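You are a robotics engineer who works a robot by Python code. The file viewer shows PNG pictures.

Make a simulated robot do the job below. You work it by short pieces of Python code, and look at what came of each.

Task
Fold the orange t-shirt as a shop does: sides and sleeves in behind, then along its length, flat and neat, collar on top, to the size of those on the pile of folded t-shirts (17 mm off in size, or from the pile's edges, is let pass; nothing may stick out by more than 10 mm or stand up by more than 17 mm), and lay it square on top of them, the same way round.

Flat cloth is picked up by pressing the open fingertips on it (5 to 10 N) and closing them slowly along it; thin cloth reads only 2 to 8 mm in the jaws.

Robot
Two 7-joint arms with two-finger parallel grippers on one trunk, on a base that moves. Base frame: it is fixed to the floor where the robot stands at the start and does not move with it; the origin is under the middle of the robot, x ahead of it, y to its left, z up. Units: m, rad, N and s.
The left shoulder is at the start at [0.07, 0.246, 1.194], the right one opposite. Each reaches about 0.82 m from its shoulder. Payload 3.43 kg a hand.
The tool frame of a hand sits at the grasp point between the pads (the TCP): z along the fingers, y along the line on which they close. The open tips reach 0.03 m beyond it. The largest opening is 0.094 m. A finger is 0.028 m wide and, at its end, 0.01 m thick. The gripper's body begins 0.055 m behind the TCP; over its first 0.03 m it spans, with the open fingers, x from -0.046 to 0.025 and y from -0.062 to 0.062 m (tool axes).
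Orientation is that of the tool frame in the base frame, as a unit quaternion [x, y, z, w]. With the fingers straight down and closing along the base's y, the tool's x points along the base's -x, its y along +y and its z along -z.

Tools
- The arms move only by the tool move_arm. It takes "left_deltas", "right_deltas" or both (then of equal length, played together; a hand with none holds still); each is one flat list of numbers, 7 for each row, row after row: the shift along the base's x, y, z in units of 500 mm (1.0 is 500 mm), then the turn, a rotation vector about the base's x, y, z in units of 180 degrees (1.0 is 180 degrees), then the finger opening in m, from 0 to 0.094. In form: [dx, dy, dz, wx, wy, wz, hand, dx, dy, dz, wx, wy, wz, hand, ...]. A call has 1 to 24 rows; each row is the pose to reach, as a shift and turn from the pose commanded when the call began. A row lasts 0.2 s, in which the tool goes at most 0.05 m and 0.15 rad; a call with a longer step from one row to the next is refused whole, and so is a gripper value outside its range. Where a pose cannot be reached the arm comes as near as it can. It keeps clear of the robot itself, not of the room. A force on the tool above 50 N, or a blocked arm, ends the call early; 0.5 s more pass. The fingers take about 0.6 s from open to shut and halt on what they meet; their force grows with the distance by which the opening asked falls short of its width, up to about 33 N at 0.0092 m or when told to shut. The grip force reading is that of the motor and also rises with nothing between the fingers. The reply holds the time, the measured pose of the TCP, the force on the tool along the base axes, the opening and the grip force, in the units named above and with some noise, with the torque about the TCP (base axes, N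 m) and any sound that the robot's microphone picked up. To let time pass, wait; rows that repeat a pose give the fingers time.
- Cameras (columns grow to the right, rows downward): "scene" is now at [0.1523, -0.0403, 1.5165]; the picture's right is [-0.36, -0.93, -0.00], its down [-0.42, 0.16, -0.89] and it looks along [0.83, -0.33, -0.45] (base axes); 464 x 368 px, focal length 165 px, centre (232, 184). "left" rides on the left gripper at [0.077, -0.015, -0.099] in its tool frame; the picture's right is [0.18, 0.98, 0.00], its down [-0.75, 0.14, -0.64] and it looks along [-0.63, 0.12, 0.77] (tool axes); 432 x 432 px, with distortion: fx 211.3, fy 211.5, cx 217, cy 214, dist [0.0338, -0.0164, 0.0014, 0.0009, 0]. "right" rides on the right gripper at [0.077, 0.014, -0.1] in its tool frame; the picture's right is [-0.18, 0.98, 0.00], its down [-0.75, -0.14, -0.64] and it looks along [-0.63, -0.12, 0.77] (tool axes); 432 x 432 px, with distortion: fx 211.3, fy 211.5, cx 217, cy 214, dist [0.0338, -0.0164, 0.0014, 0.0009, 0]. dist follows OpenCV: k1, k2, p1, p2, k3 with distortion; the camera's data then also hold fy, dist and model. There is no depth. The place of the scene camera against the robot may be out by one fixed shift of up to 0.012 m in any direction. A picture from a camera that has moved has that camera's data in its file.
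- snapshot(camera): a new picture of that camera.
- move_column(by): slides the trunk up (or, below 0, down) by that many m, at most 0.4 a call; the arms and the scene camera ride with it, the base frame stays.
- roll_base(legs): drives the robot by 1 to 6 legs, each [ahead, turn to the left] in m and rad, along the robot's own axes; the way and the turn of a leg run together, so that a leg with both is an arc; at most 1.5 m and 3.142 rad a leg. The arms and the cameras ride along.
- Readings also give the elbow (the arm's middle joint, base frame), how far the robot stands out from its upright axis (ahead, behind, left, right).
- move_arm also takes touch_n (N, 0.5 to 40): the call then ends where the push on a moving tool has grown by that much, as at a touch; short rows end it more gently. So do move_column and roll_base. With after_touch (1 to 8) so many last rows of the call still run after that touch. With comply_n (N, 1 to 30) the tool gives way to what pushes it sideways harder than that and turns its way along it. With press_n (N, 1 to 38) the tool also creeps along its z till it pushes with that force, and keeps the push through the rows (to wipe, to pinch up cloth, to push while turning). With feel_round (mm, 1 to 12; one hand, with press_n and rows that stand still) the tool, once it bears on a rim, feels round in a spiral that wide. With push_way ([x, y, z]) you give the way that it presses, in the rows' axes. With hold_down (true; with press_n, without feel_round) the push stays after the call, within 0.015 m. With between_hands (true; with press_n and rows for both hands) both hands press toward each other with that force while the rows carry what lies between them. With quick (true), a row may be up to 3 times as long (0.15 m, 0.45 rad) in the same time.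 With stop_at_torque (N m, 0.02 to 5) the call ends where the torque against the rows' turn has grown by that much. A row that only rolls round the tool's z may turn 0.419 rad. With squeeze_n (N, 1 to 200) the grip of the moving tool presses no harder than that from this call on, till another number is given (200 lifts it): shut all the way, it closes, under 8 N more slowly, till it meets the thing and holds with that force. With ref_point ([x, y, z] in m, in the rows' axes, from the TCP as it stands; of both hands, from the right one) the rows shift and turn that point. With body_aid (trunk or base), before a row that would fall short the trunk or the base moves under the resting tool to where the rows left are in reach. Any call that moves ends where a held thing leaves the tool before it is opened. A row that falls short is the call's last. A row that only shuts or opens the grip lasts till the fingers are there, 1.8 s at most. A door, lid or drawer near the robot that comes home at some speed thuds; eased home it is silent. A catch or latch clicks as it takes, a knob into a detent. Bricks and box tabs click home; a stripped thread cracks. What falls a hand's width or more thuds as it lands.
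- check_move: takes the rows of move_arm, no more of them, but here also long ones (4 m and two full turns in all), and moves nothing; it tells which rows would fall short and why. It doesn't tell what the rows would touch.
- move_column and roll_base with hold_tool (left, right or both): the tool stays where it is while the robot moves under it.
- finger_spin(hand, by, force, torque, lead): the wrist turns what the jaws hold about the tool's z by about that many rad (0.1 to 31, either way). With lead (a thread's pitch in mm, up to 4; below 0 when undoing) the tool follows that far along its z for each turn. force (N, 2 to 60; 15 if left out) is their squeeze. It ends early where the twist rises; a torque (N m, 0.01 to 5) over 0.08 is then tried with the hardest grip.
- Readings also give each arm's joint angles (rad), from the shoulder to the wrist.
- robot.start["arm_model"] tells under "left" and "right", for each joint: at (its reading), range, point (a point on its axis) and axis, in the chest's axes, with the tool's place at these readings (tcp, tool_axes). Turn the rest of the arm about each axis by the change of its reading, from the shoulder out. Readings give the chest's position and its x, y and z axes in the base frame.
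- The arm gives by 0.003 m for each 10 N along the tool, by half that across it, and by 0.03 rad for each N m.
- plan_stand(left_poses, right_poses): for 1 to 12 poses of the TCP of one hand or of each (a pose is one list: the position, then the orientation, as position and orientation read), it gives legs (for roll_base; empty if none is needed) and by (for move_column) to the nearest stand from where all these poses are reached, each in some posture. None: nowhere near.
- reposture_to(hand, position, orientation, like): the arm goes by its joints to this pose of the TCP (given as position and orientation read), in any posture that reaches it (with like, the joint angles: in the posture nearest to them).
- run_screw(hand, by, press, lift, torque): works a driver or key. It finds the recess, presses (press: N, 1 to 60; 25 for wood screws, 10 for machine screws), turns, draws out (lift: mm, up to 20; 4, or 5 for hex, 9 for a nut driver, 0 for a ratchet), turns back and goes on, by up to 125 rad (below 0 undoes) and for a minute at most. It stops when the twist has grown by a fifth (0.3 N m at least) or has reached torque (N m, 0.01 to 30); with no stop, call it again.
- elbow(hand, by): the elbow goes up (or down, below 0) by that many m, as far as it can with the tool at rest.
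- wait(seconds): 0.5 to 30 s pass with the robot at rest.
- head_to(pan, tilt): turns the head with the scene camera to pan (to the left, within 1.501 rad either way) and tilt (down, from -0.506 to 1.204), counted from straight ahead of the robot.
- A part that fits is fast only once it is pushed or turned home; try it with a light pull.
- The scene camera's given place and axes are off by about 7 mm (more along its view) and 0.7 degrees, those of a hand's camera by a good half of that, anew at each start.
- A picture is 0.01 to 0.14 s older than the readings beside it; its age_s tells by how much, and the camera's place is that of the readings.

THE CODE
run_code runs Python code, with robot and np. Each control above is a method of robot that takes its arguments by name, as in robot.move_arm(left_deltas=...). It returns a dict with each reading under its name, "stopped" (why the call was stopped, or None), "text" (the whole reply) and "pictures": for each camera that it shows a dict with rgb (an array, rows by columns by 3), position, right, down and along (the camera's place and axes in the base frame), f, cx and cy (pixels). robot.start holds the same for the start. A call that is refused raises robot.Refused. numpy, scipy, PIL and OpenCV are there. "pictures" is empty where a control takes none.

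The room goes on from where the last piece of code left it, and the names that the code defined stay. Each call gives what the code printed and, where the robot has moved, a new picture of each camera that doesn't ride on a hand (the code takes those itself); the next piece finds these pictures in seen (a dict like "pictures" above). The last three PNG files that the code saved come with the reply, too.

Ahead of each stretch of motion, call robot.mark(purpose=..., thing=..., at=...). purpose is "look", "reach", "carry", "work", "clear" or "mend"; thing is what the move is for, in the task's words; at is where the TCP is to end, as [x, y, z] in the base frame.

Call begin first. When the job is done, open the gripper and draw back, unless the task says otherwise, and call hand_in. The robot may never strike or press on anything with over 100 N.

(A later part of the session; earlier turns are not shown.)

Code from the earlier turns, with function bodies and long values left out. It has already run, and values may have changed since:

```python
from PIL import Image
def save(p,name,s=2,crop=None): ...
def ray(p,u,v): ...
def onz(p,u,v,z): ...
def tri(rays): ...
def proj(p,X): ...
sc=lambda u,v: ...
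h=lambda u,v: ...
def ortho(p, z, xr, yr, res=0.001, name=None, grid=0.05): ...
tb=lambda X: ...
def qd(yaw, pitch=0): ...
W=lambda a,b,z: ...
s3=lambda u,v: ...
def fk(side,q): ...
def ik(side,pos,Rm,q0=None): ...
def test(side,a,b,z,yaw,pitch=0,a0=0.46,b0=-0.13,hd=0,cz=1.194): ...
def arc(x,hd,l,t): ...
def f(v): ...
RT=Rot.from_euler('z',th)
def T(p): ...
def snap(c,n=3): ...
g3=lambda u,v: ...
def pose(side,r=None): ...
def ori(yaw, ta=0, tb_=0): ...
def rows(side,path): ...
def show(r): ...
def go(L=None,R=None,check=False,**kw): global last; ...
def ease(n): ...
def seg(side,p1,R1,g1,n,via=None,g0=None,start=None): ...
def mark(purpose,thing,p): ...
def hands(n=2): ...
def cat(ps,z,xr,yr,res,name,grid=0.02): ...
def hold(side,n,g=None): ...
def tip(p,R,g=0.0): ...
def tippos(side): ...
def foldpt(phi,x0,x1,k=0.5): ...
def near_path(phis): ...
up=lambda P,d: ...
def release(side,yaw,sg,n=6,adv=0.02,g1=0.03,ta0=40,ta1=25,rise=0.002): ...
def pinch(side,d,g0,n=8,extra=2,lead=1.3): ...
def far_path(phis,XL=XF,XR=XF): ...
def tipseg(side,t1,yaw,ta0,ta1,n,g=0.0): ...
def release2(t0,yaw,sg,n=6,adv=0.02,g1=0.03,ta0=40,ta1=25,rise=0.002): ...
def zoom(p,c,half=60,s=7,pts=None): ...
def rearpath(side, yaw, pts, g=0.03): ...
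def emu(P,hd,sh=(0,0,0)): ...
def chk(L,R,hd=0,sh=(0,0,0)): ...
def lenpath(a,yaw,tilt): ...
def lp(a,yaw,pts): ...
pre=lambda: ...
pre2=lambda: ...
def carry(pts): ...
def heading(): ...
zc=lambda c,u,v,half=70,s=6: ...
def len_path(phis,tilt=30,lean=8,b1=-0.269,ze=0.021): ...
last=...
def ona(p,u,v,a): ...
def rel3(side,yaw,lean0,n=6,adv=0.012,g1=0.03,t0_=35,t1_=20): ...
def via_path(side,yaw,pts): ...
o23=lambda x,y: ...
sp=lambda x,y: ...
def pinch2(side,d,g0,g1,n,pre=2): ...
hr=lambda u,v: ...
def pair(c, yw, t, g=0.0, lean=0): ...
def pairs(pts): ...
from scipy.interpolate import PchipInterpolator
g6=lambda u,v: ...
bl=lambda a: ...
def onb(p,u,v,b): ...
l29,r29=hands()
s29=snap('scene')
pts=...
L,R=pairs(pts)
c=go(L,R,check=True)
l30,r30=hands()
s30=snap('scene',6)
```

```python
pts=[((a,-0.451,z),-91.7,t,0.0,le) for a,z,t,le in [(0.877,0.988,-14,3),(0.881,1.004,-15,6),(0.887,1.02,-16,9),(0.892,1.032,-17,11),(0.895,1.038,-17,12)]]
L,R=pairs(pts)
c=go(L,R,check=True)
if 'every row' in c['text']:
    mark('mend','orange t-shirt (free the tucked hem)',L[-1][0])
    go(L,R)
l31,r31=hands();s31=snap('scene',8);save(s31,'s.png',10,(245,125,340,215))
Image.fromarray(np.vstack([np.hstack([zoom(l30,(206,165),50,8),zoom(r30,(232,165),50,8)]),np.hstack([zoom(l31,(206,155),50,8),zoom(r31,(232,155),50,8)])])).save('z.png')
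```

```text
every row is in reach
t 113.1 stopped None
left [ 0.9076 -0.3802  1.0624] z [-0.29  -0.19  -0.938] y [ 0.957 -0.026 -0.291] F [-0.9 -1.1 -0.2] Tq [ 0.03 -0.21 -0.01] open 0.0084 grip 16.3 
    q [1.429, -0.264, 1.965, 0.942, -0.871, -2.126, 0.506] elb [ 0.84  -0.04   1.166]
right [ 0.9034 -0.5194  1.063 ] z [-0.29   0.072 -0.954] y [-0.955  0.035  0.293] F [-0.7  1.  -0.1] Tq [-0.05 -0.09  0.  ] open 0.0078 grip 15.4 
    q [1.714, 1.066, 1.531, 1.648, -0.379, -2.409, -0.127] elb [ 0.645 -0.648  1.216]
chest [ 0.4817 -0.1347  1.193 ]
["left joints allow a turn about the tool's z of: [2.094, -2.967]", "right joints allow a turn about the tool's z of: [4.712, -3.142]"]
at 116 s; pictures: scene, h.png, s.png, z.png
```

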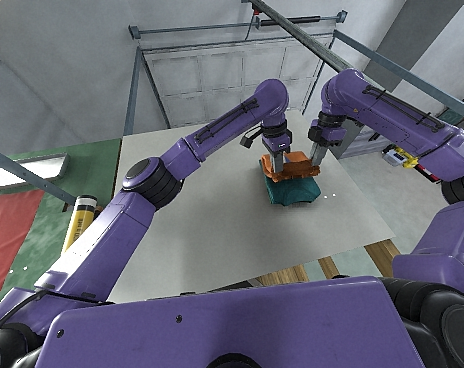

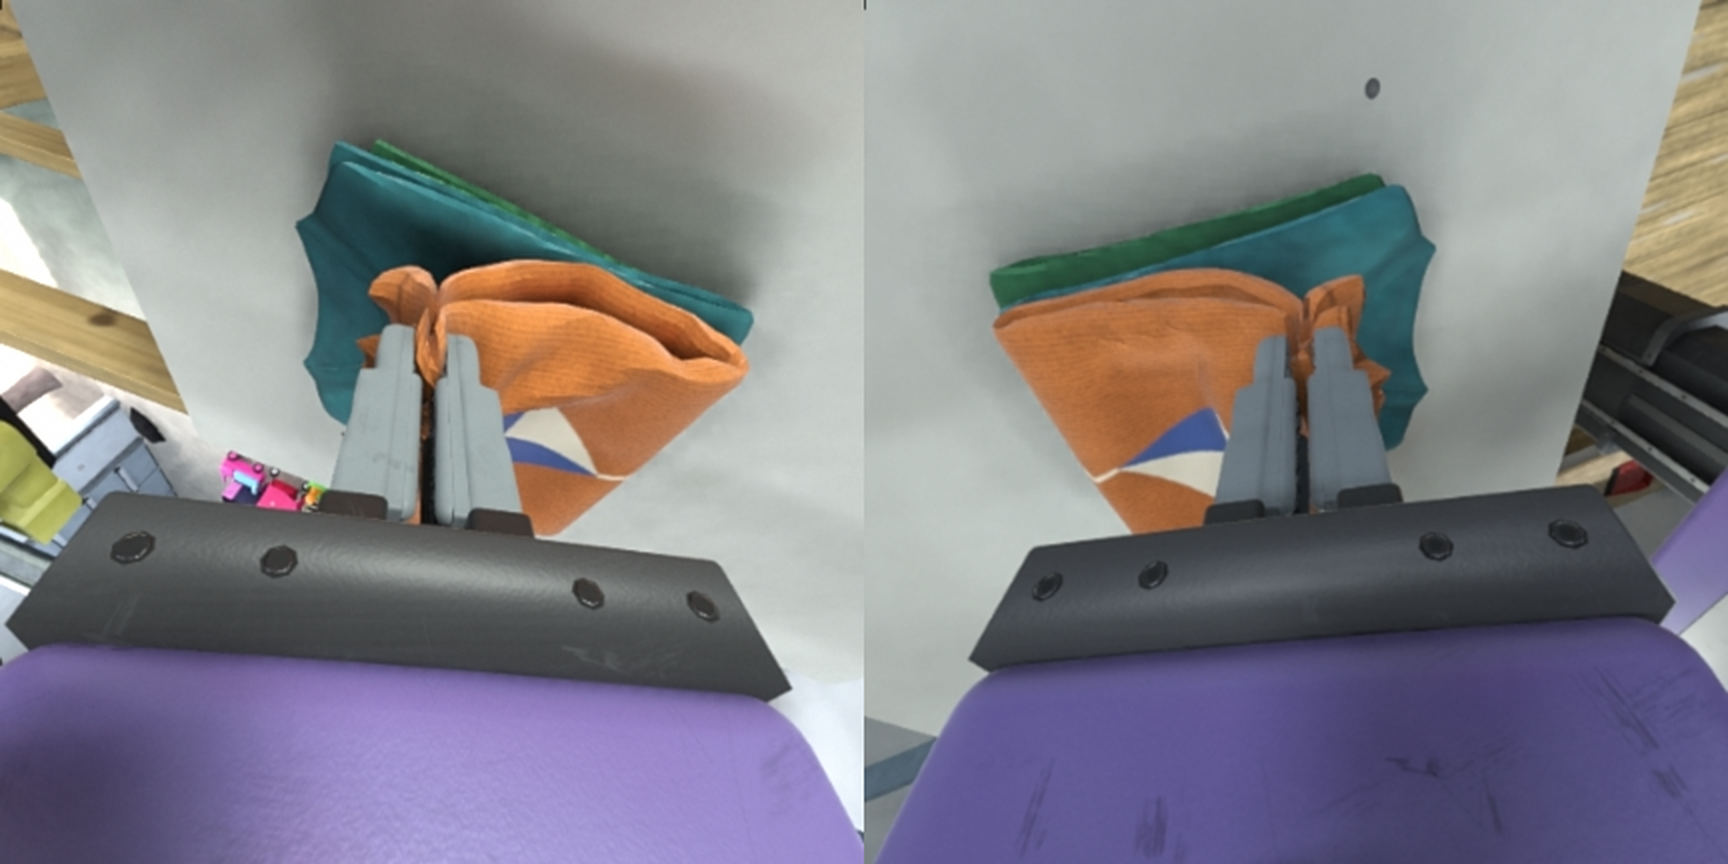

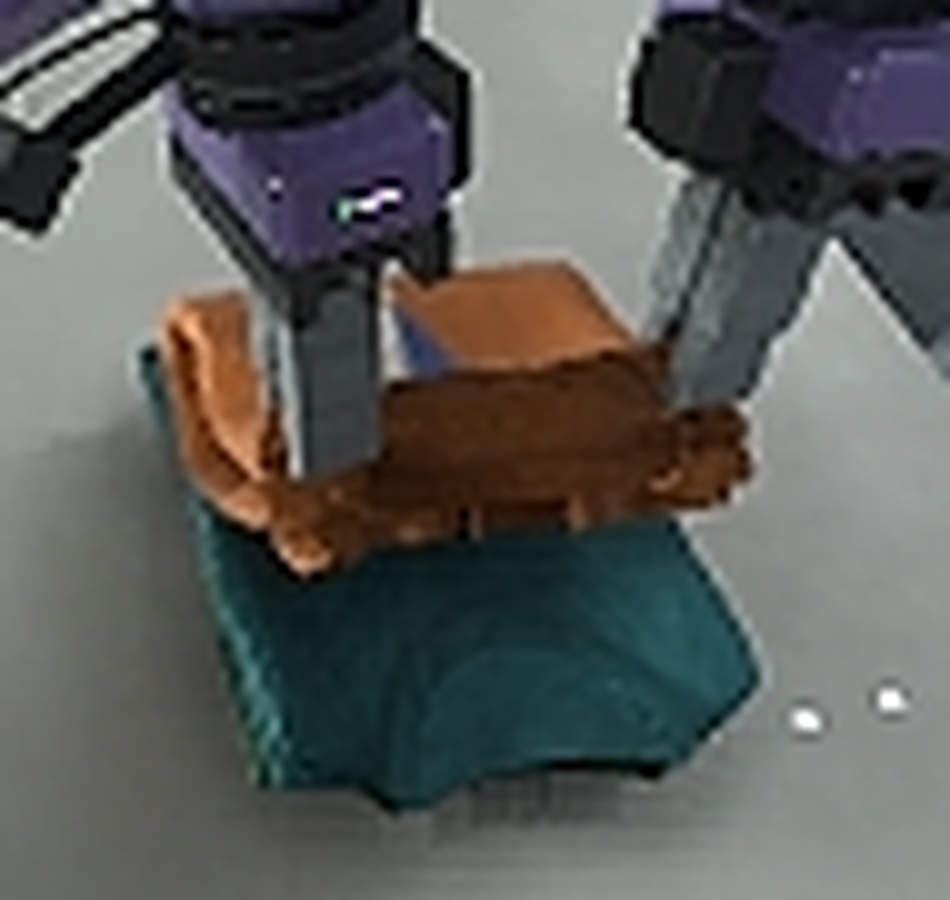

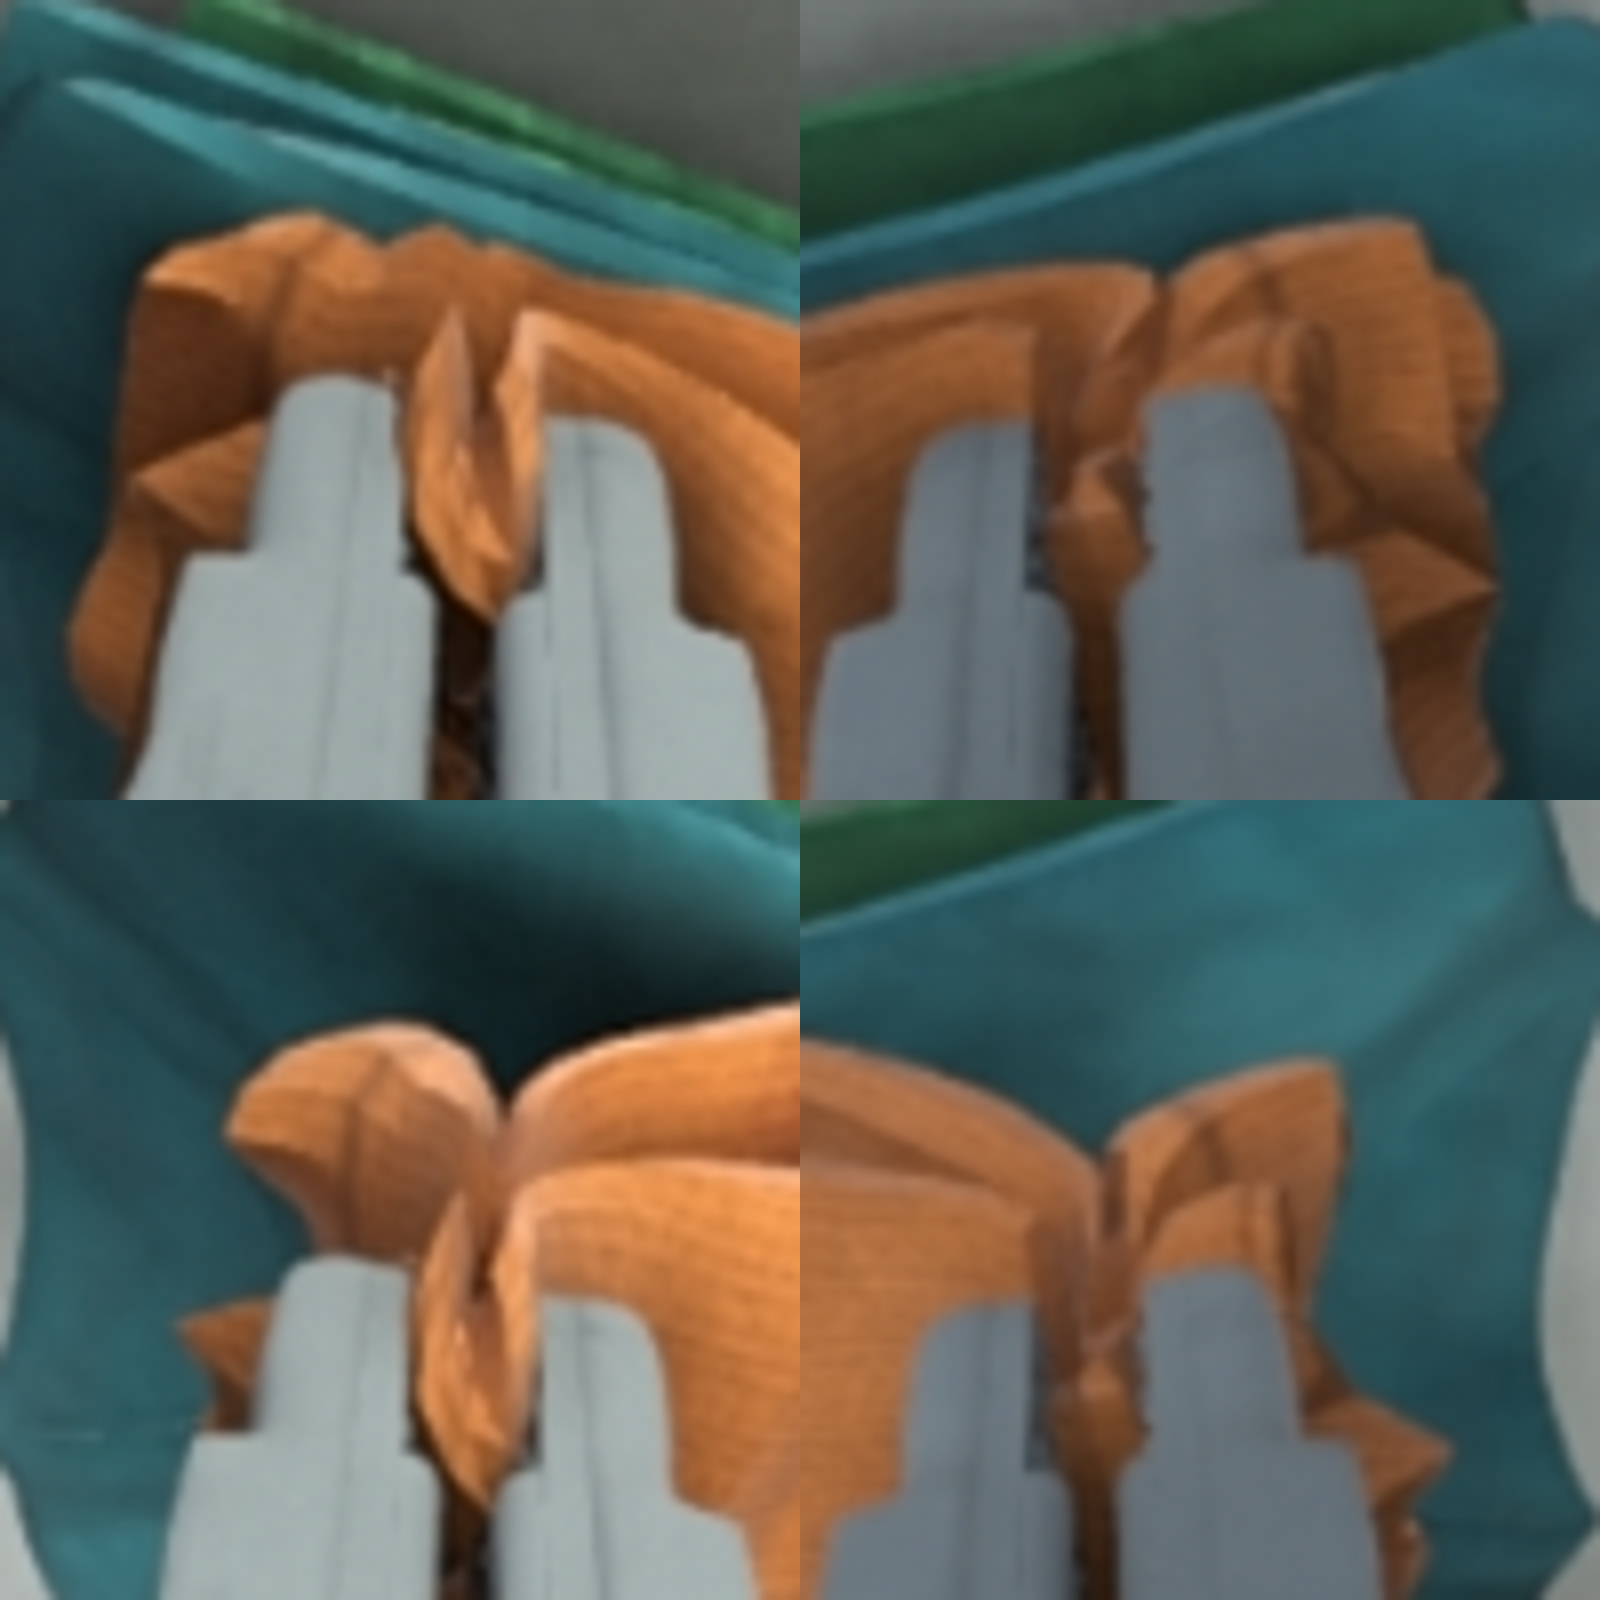

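```python
g10=lambda u,v,o=(245,125):(o[0]+u/10-.5,o[1]+v/10-.5)
print('31 right closed',tri([ray(r31,*hr(993,324)),ray(s31,*g10(568,262))]),'left',tri([ray(l31,*h(747,368)),ray(s31,*g10(172,300))]))
print('30 right closed',tri([ray(r30,*hr(909,400)),ray(s30,*g10(578,178,(245,135)))]),'left',tri([ray(l30,*h(830,480)),ray(s30,*g10(168,220,(245,135)))]))
print('hem corners',tri([ray(l31,*h(369,293)),ray(s31,*g10(318,570))]),tri([ray(r31,*hr(1362,276)),ray(s31,*g10(742,495))]))
print(tippos('left'),tippos('right'))
C0=RT.inv().apply(last['chest position']);C0[2]=0;H=heading()
def land(tm,le):
    return pairs([((a,-0.451,z),-92,t*tm,0.0,l*le) for a,z,t,l in [(0.886,1.034,0.6,1),(0.872,1.026,0.8,1),(0.861,1.014,1,1),(0.859,1.003,1,1),(0.863,0.992,1,1),(0.870,0.983,1,1),(0.875,0.977,0.9,0.9)]])
for hd,sh in ((H,0),(-16,-0.005),(-20,-0.01),(-24,-0.015)):
    for tm,le in ((-35,6),(-35,12),(-35,18),(-42,10)):
        print(round(hd),tm,le,chk(*land(tm,le),hd-H,(sh,0,0))[:150])
```

```text
31 right closed (array([ 0.9984, -0.5449,  0.9765]), [0.0007, 0.0007]) left (array([ 1.0108, -0.3791,  0.9845]), [0.0008, 0.0008])
30 right closed (array([ 0.9883, -0.5434,  0.9783]), [0.0005, 0.0005]) left (array([ 0.9726, -0.3589,  1.019 ]), [0.0002, 0.0002])
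hem corners (array([ 0.865 , -0.3766,  1.0139]), [0.0032, 0.0032]) (array([ 0.8592, -0.5277,  1.009 ]), [0.001, 0.001])
[ 0.8989 -0.3859  1.0343] [ 0.8947 -0.5172  1.0344]
-8 -35 6 left hand would fall short: row 6, 7 (row 6: joint 2 at its end (1 is at the shoulder); short by 0.009 m and 0.0 rad; no clear posture reaches the las
-8 -35 12 every row is in reach
-8 -35 18 every row is in reach
-8 -42 10 left hand would fall short: row 6, 7 (row 6: joint 2 at its end (1 is at the shoulder); short by 0.008 m and 0.0 rad; the last pose is in reach with t
-16 -35 6 every row is in reach
-16 -35 12 every row is in reach
-16 -35 18 every row is in reach
-16 -42 10 every row is in reach
-20 -35 6 every row is in reach
-20 -35 12 every row is in reach
-20 -35 18 every row is in reach
-20 -42 10 every row is in reach
-24 -35 6 every row is in reach
-24 -35 12 every row is in reach
-24 -35 18 every row is in reach
-24 -42 10 every row is in reach
at 116 s; pictures: scene
```

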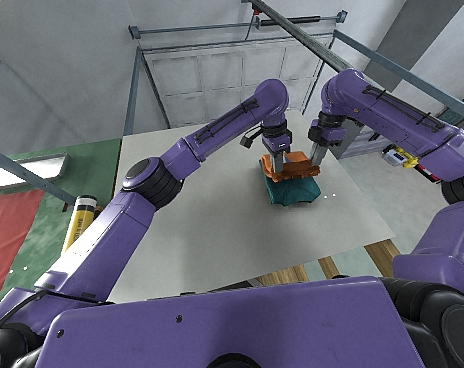

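```python
L,R=pairs([((a,-0.451,z),-92,t,0.0,le) for a,z,t,le in [(0.894,1.030,-22,12),(0.889,1.022,-28,13),(0.883,1.012,-33,14),(0.879,1.002,-36,14),(0.878,0.995,-37,14)]])
c=go(L,R,check=True)
if 'every row' in c['text']:
    mark('carry','orange t-shirt (folded, onto the pile)',L[-1][0])
    go(L,R)
l32,r32=hands();s32=snap('scene',8);save(s32,'s.png',10,(245,125,340,215))
Image.fromarray(np.hstack([zoom(l32,(206,165),50,8),zoom(r32,(232,165),50,8)])).save('z.png')
```

```text
every row is in reach
t 117.4 stopped None
left [ 0.8975 -0.3788  1.0181] z [-0.586 -0.227 -0.778] y [ 0.802 -0.026 -0.597] F [-0.2 -0.5  2.6] Tq [ 0.   -0.35 -0.02] open 0.0082 grip 15.8 
    q [1.321, -0.325, 2.002, 0.693, -0.67, -2.176, 0.421] elb [ 0.827 -0.054  1.14 ]
right [ 0.8932 -0.5198  1.019 ] z [-0.595  0.092 -0.799] y [-0.8    0.027  0.599] F [ 0.5 -0.2  0.6] Tq [ 0.09 -0.08 -0.05] open 0.0074 grip 15.2 
    q [1.806, 0.883, 1.166, 1.419, -0.066, -2.531, -0.131] elb [ 0.686 -0.621  1.23 ]
chest [ 0.4815 -0.1346  1.1932]
["left joints allow a turn about the tool's z of: [1.571, -2.967]", "right joints allow a turn about the tool's z of: [4.538, -3.142]"]
at 118 s; pictures: scene, h.png, s.png, z.png
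```

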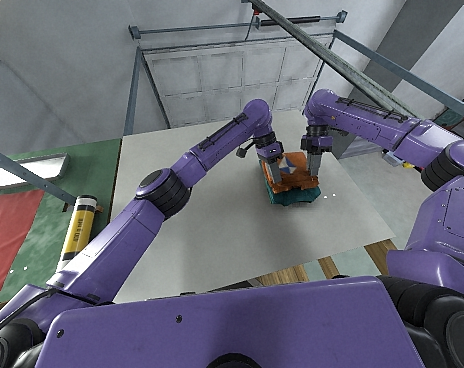

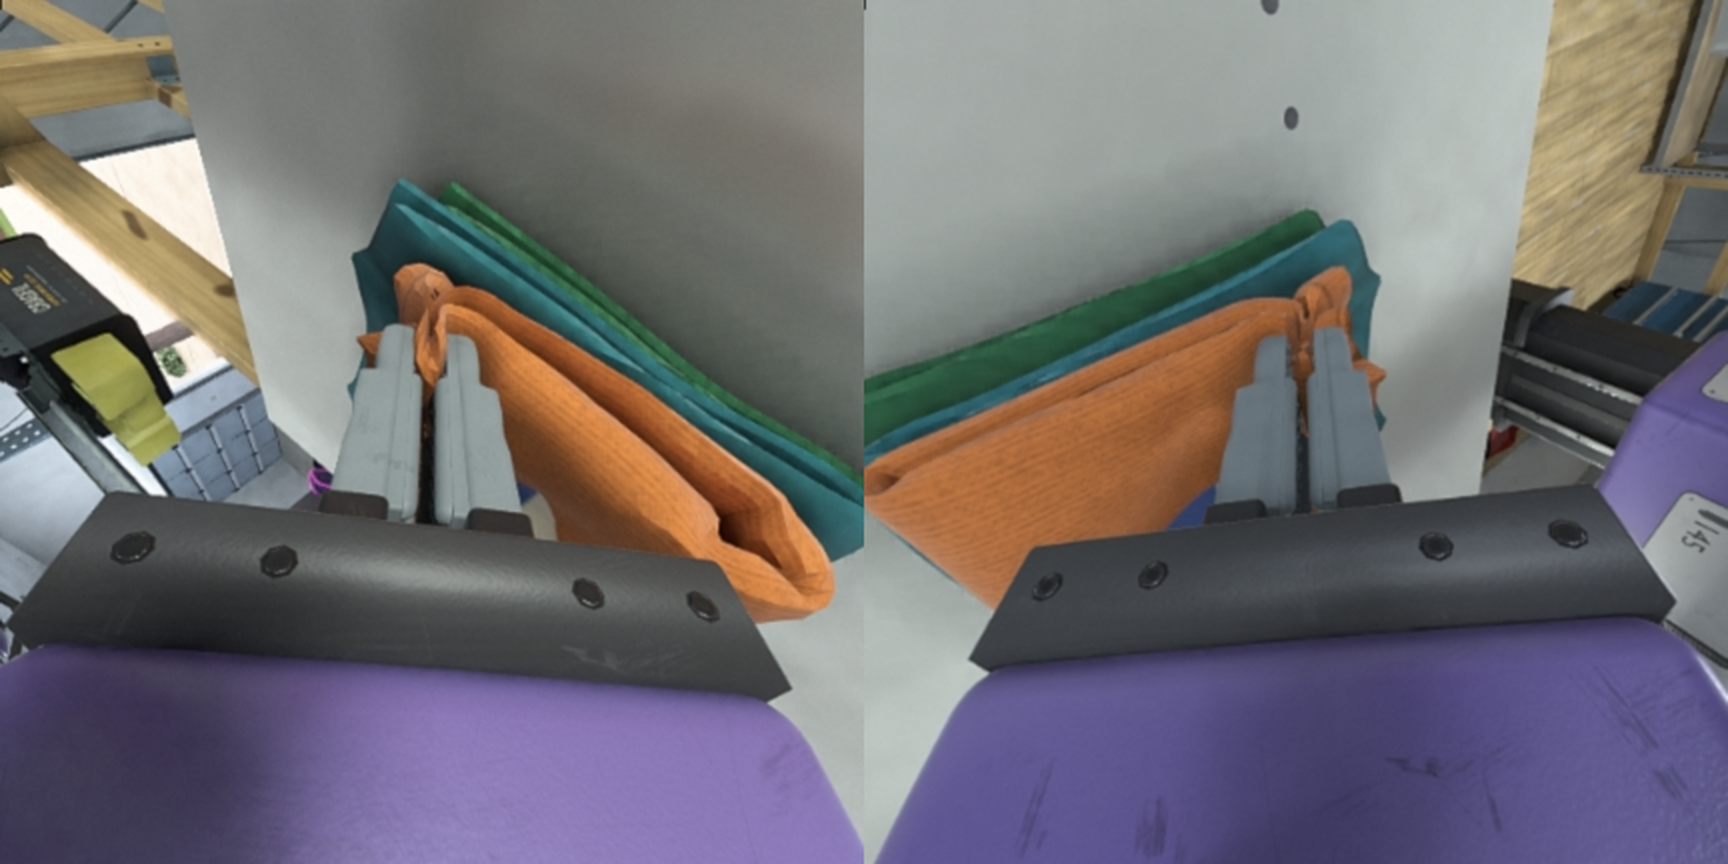

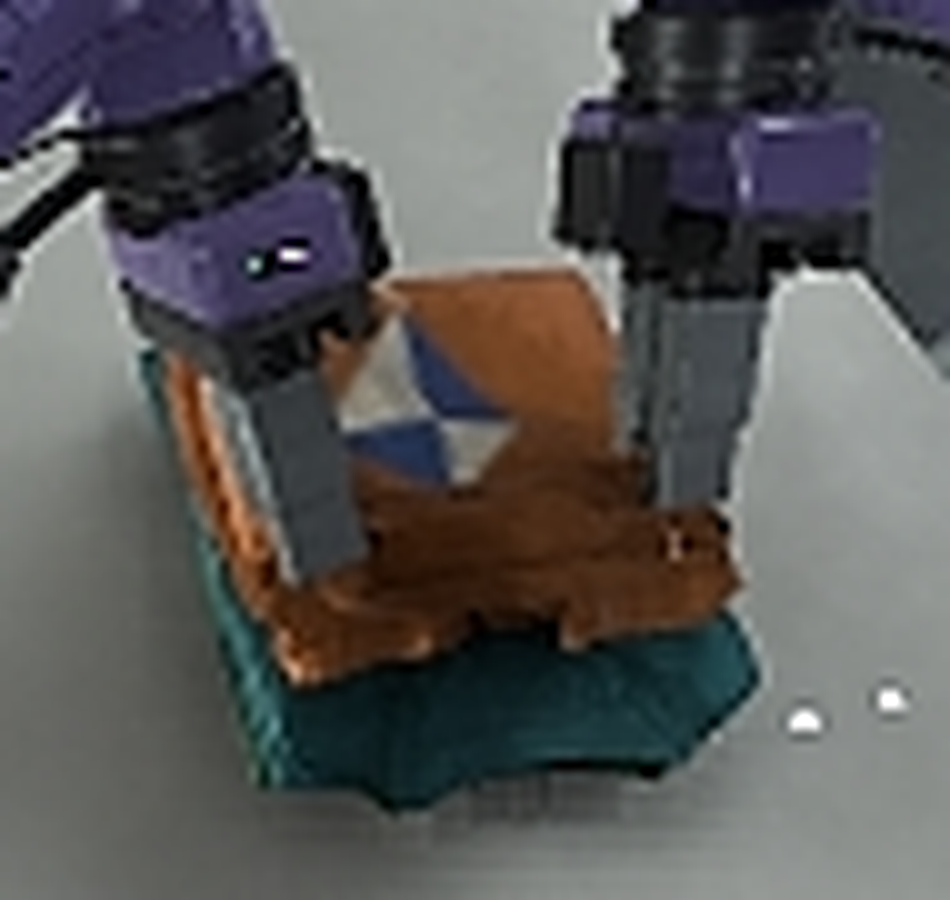

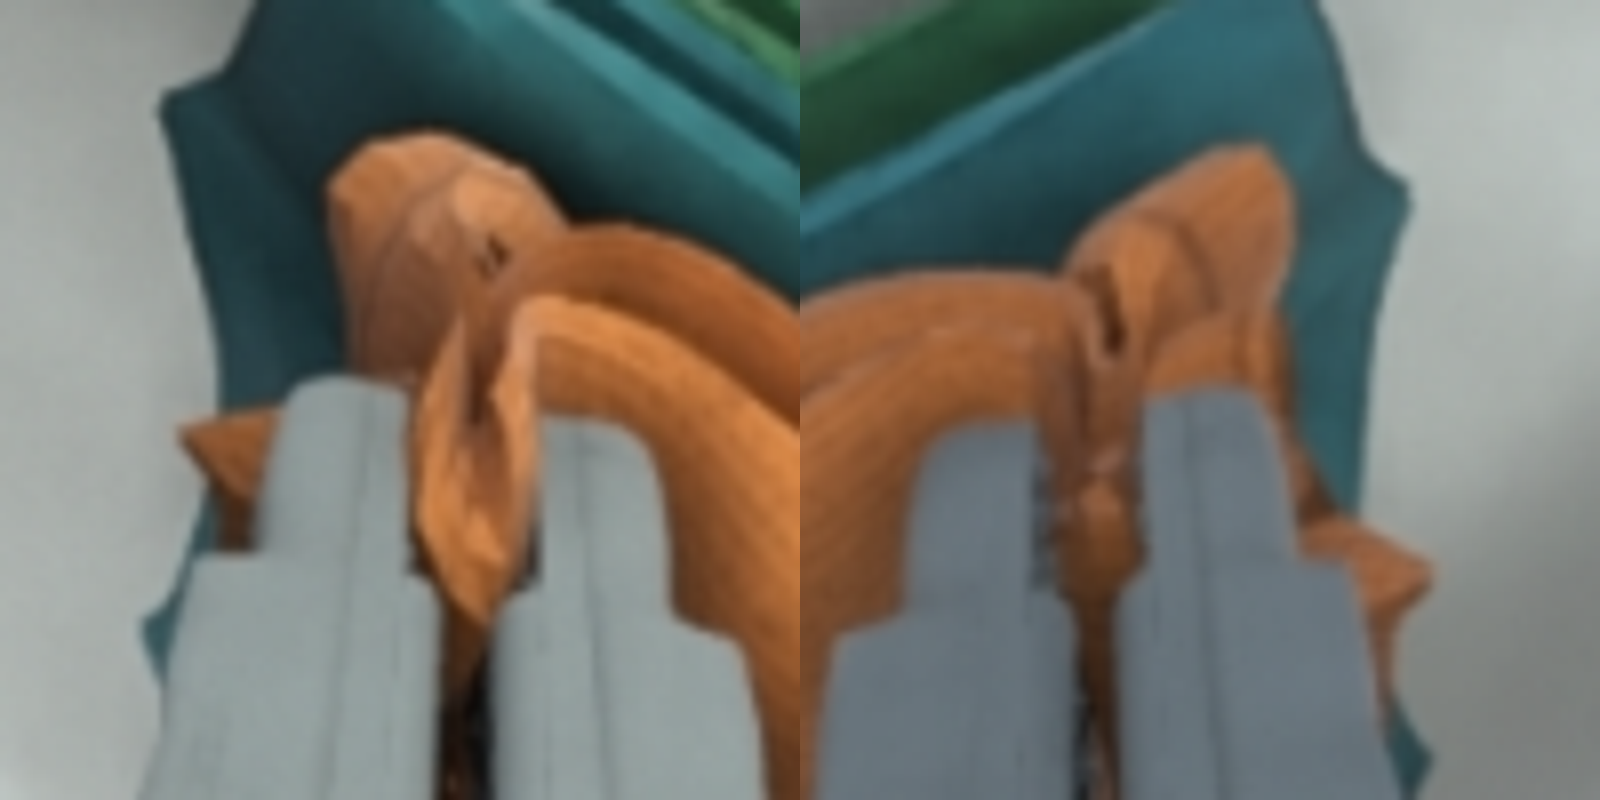

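```python
bl=lambda a:-0.4515-(a-0.878)*0.042
K=np.array([[0,0.878,0.995,-37,14],[0.3,0.855,0.999,-29,11],[0.6,0.826,0.998,-18,7],[0.82,0.808,0.990,-10,4],[1,0.804,0.981,-6,2]])
F=PchipInterpolator(K[:,0],K[:,1:])
L,R=pairs([((v[0],bl(v[0]),v[1]),-92.4,v[2],0.0,v[3]) for v in F(np.arange(1,10)/9)])
c=go(L,R,check=True)
if 'every row' in c['text']:
    mark('mend','orange t-shirt (let the hem drop open over the edge of the pile)',L[-1][0])
    go(L,R)
l33,r33=hands();s33=snap('scene',8);save(s33,'s.png',10,(245,135,340,225))
```

```text
every row is in reach
t 120.3 stopped None
left [ 0.8098 -0.3816  1.0118] z [-0.112 -0.033 -0.993] y [ 0.993 -0.047 -0.111] F [-0.5 -0.1  3.6] Tq [-0.13  0.04  0.  ] open 0.008 grip 16.6 
    q [1.443, -0.264, 1.707, 1.293, -0.951, -2.03, 0.754] elb [ 0.839 -0.042  1.163]
right [ 0.8045 -0.5136  1.0121] z [-0.106  0.014 -0.994] y [-0.993  0.04   0.107] F [-0.1 -0.7  3.5] Tq [ 0.18  0.02 -0.01] open 0.0074 grip 17.3 
    q [1.805, 1.475, 1.354, 2.213, -0.796, -2.026, -0.258] elb [ 0.531 -0.678  1.2  ]
chest [ 0.481  -0.1343  1.1933]
["left joints allow a turn about the tool's z of: [2.094, -2.618]", "right joints allow a turn about the tool's z of: [3.142, -2.618]"]
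at 120 s; pictures: scene, h.png, s.png
```

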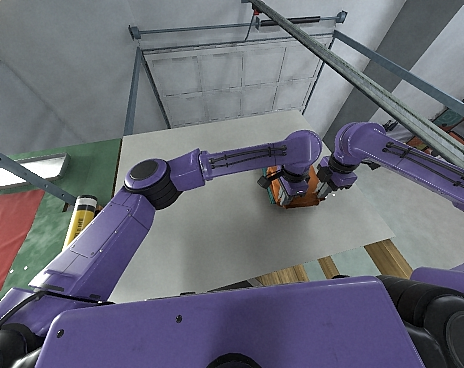

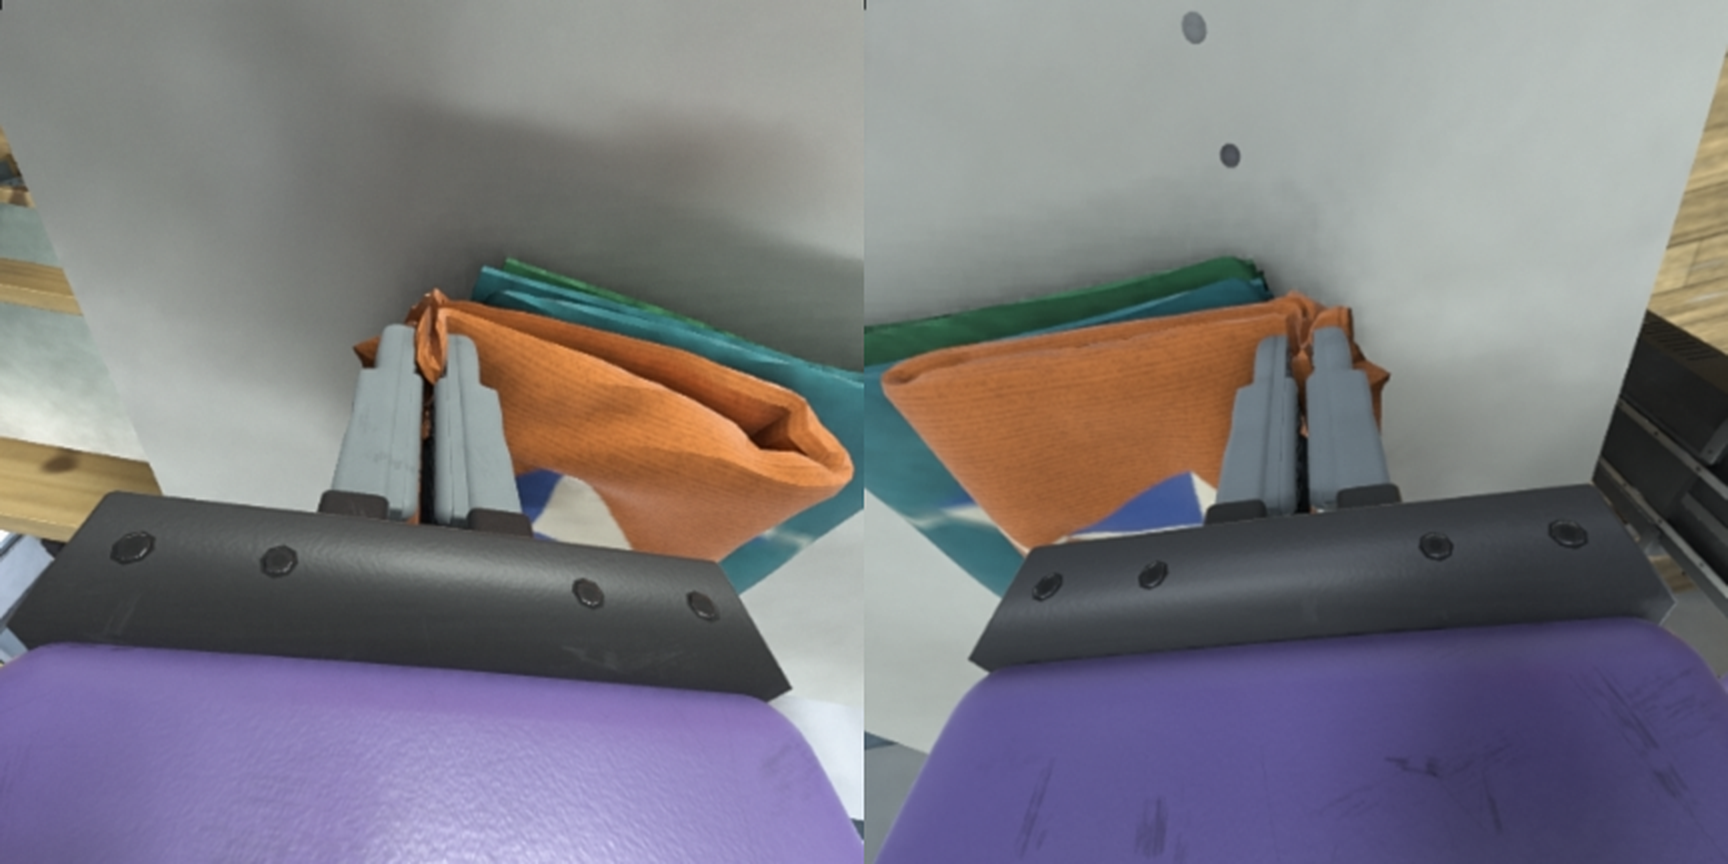

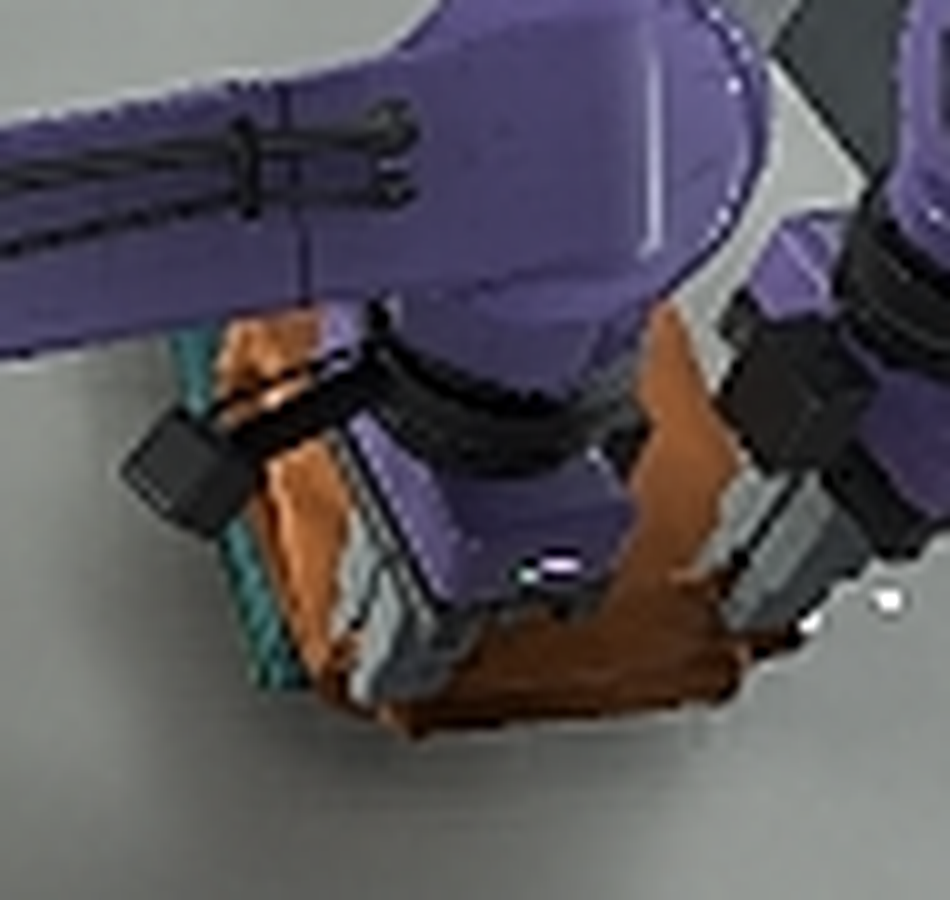

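```python
L,R=pairs([((a,bl(a),z),-92.4,t,0.0,le) for a,z,t,le in [(0.805,0.995,-9,4),(0.803,1.012,-13,6),(0.797,1.024,-17,8),(0.787,1.026,-21,9),(0.779,1.018,-24,9),(0.776,1.005,-25,9),(0.778,0.992,-24,9),(0.783,0.982,-21,8),(0.787,0.977,-18,7)]])
c=go(L,R,check=True)
if 'every row' in c['text']:
    mark('mend','orange t-shirt (let the hem drop open over the edge of the pile)',L[-1][0])
    go(L,R)
l34,r34=hands();s34=snap('scene',8);save(s34,'s.png',10,(245,135,340,225))
```

```text
every row is in reach
t 122.6 stopped None
left [ 0.8003 -0.3788  1.0045] z [-0.311 -0.106 -0.945] y [ 0.95  -0.033 -0.309] F [-1.  -1.   1.5] Tq [-0.02 -0.19 -0.01] open 0.0078 grip 15.4 
    q [1.33, -0.209, 1.778, 1.3, -0.902, -1.988, 0.705] elb [ 0.841 -0.027  1.133]
right [ 0.794  -0.5153  1.0049] z [-0.308  0.05  -0.95 ] y [-0.95   0.035  0.309] F [-0.8  0.4  0.7] Tq [ 0.06 -0.05  0.  ] open 0.007 grip 15.8 
    q [1.749, 1.398, 1.36, 2.103, -0.579, -2.196, -0.18] elb [ 0.553 -0.676  1.201]
chest [ 0.4817 -0.1346  1.1934]
["left joints allow a turn about the tool's z of: [2.269, -2.967]", "right joints allow a turn about the tool's z of: [3.316, -2.793]"]
at 123 s; pictures: scene, h.png, s.png
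```

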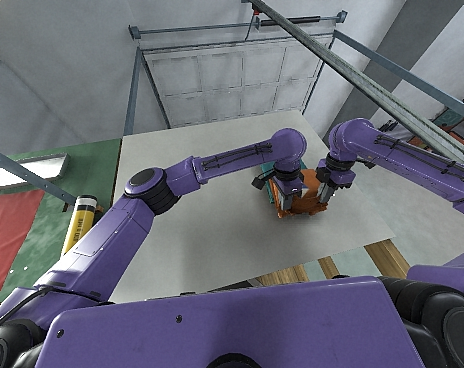

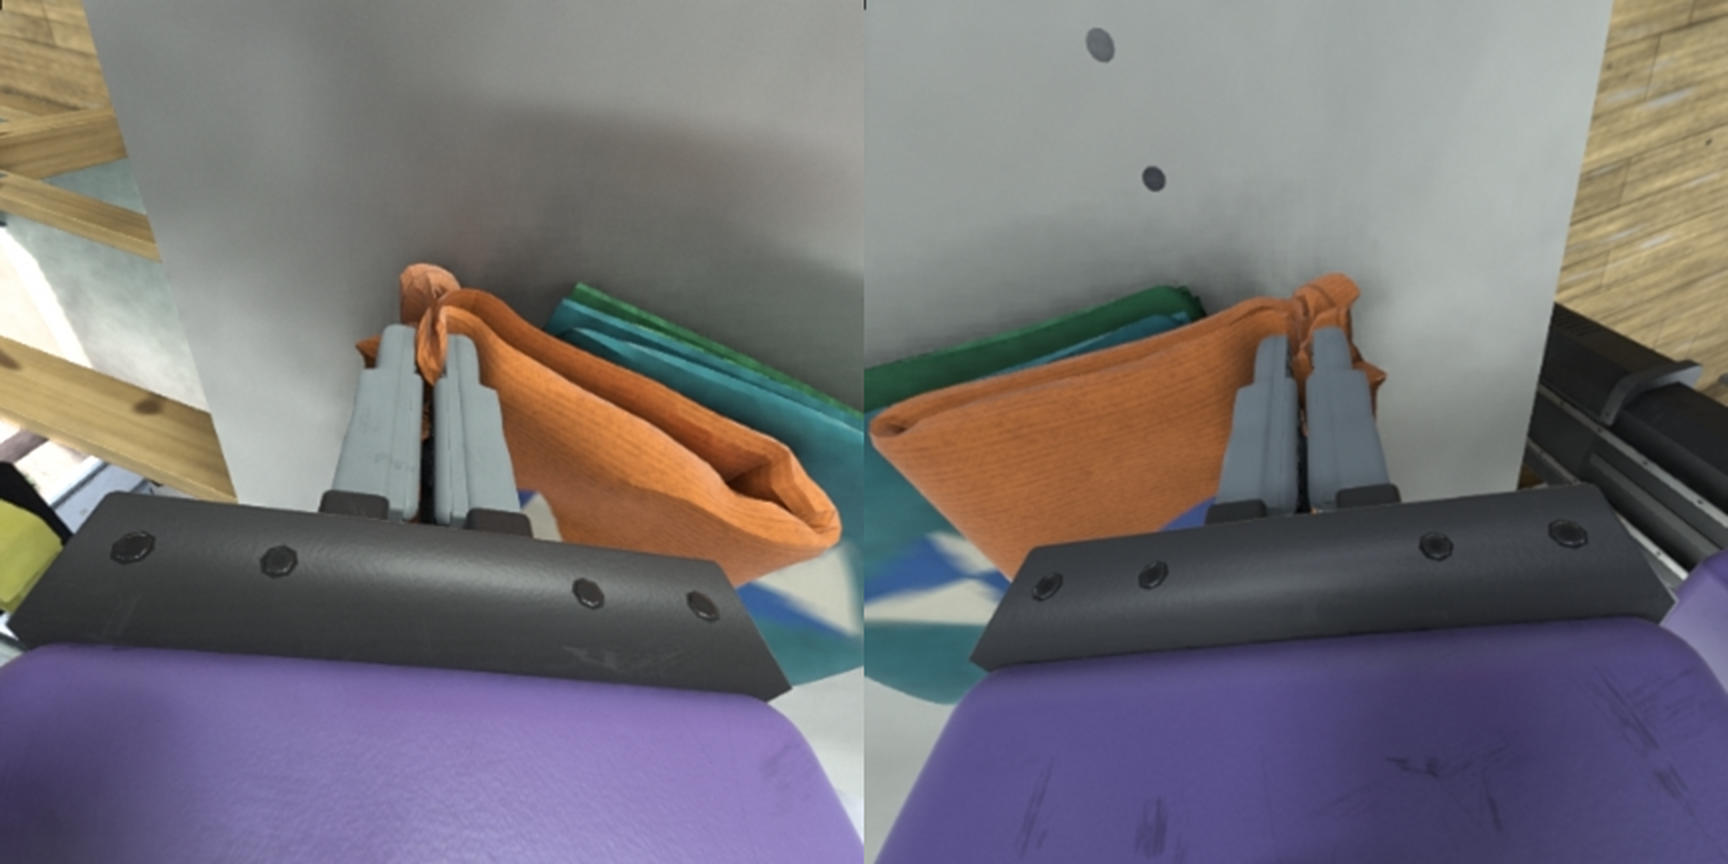

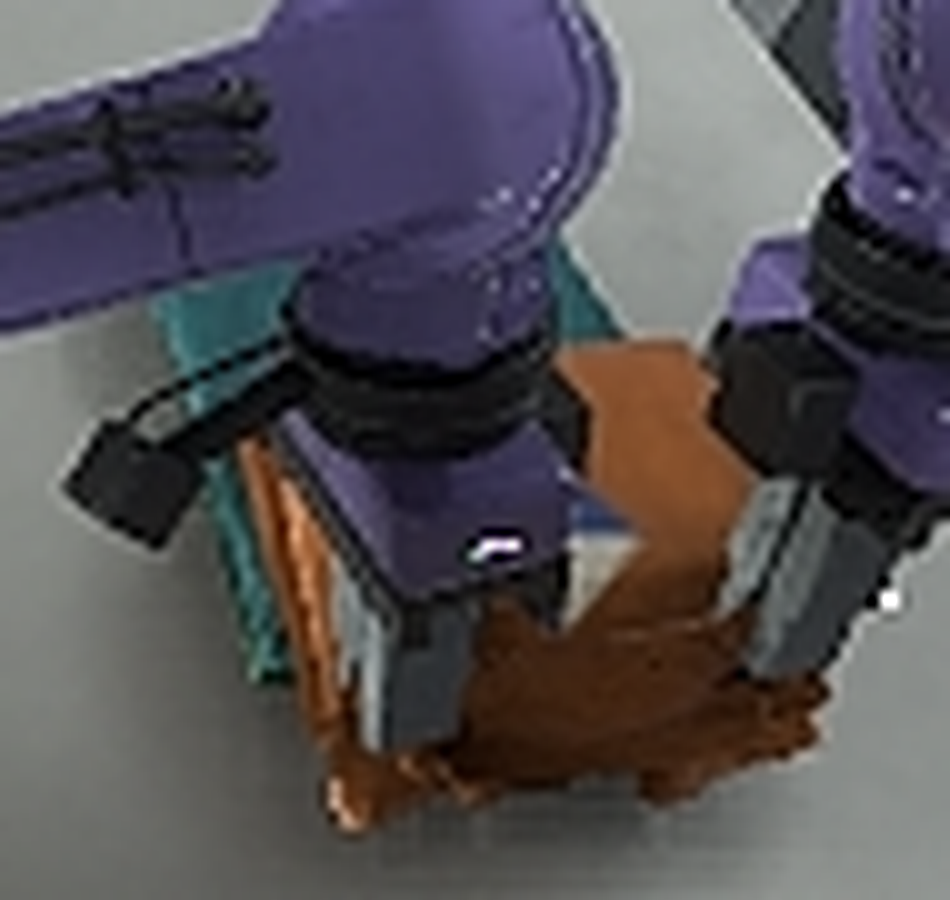

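```python
P=[(0.785,0.978,-15,6,0.014),(0.781,0.979,-12,5,0.024),(0.777,0.981,-9,4,0.036),(0.776,0.990,-6,3,0.044),(0.779,1.008,-3,2,0.044),(0.793,1.024,0,1,0.038),(0.820,1.031,0,0,0.028),(0.852,1.030,0,0,0.018),(0.875,1.026,0,0,0.014)]
L,R=pairs([((a,bl(a),z),-92.4,t,g,le) for a,z,t,le,g in P])
c=go(L,R,check=True)
if 'every row' in c['text']:
    mark('clear','orange t-shirt (collar end)',L[-1][0])
    go(L,R)
l35,r35=hands();s35=snap('scene',8);save(s35,'s.png',10,(245,135,340,225))
```

```text
every row is in reach
t 125.5 stopped None
left [ 0.8765 -0.386   1.0561] z [ 0.003 -0.002 -1.   ] y [ 0.999 -0.043  0.003] F [-0.   0.3 -0.6] Tq [-0.07 -0.01  0.01] open 0.0143 grip 0.1 
    q [1.553, -0.323, 1.765, 1.07, -0.935, -2.155, 0.661] elb [ 0.831 -0.057  1.194]
right [ 0.8714 -0.5173  1.0555] z [ 0.001  0.002 -1.   ] y [-0.999  0.05  -0.001] F [ 0.2 -0.3 -0.2] Tq [ 0.01  0.01 -0.01] open 0.0141 grip 0.0 
    q [1.813, 1.316, 1.461, 2.028, -0.78, -2.033, -0.271] elb [ 0.576 -0.672  1.214]
chest [ 0.4812 -0.1348  1.1929]
["left joints allow a turn about the tool's z of: [1.745, -2.618]", "right joints allow a turn about the tool's z of: [3.316, -2.793]"]
at 125 s; pictures: scene, h.png, s.png
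```

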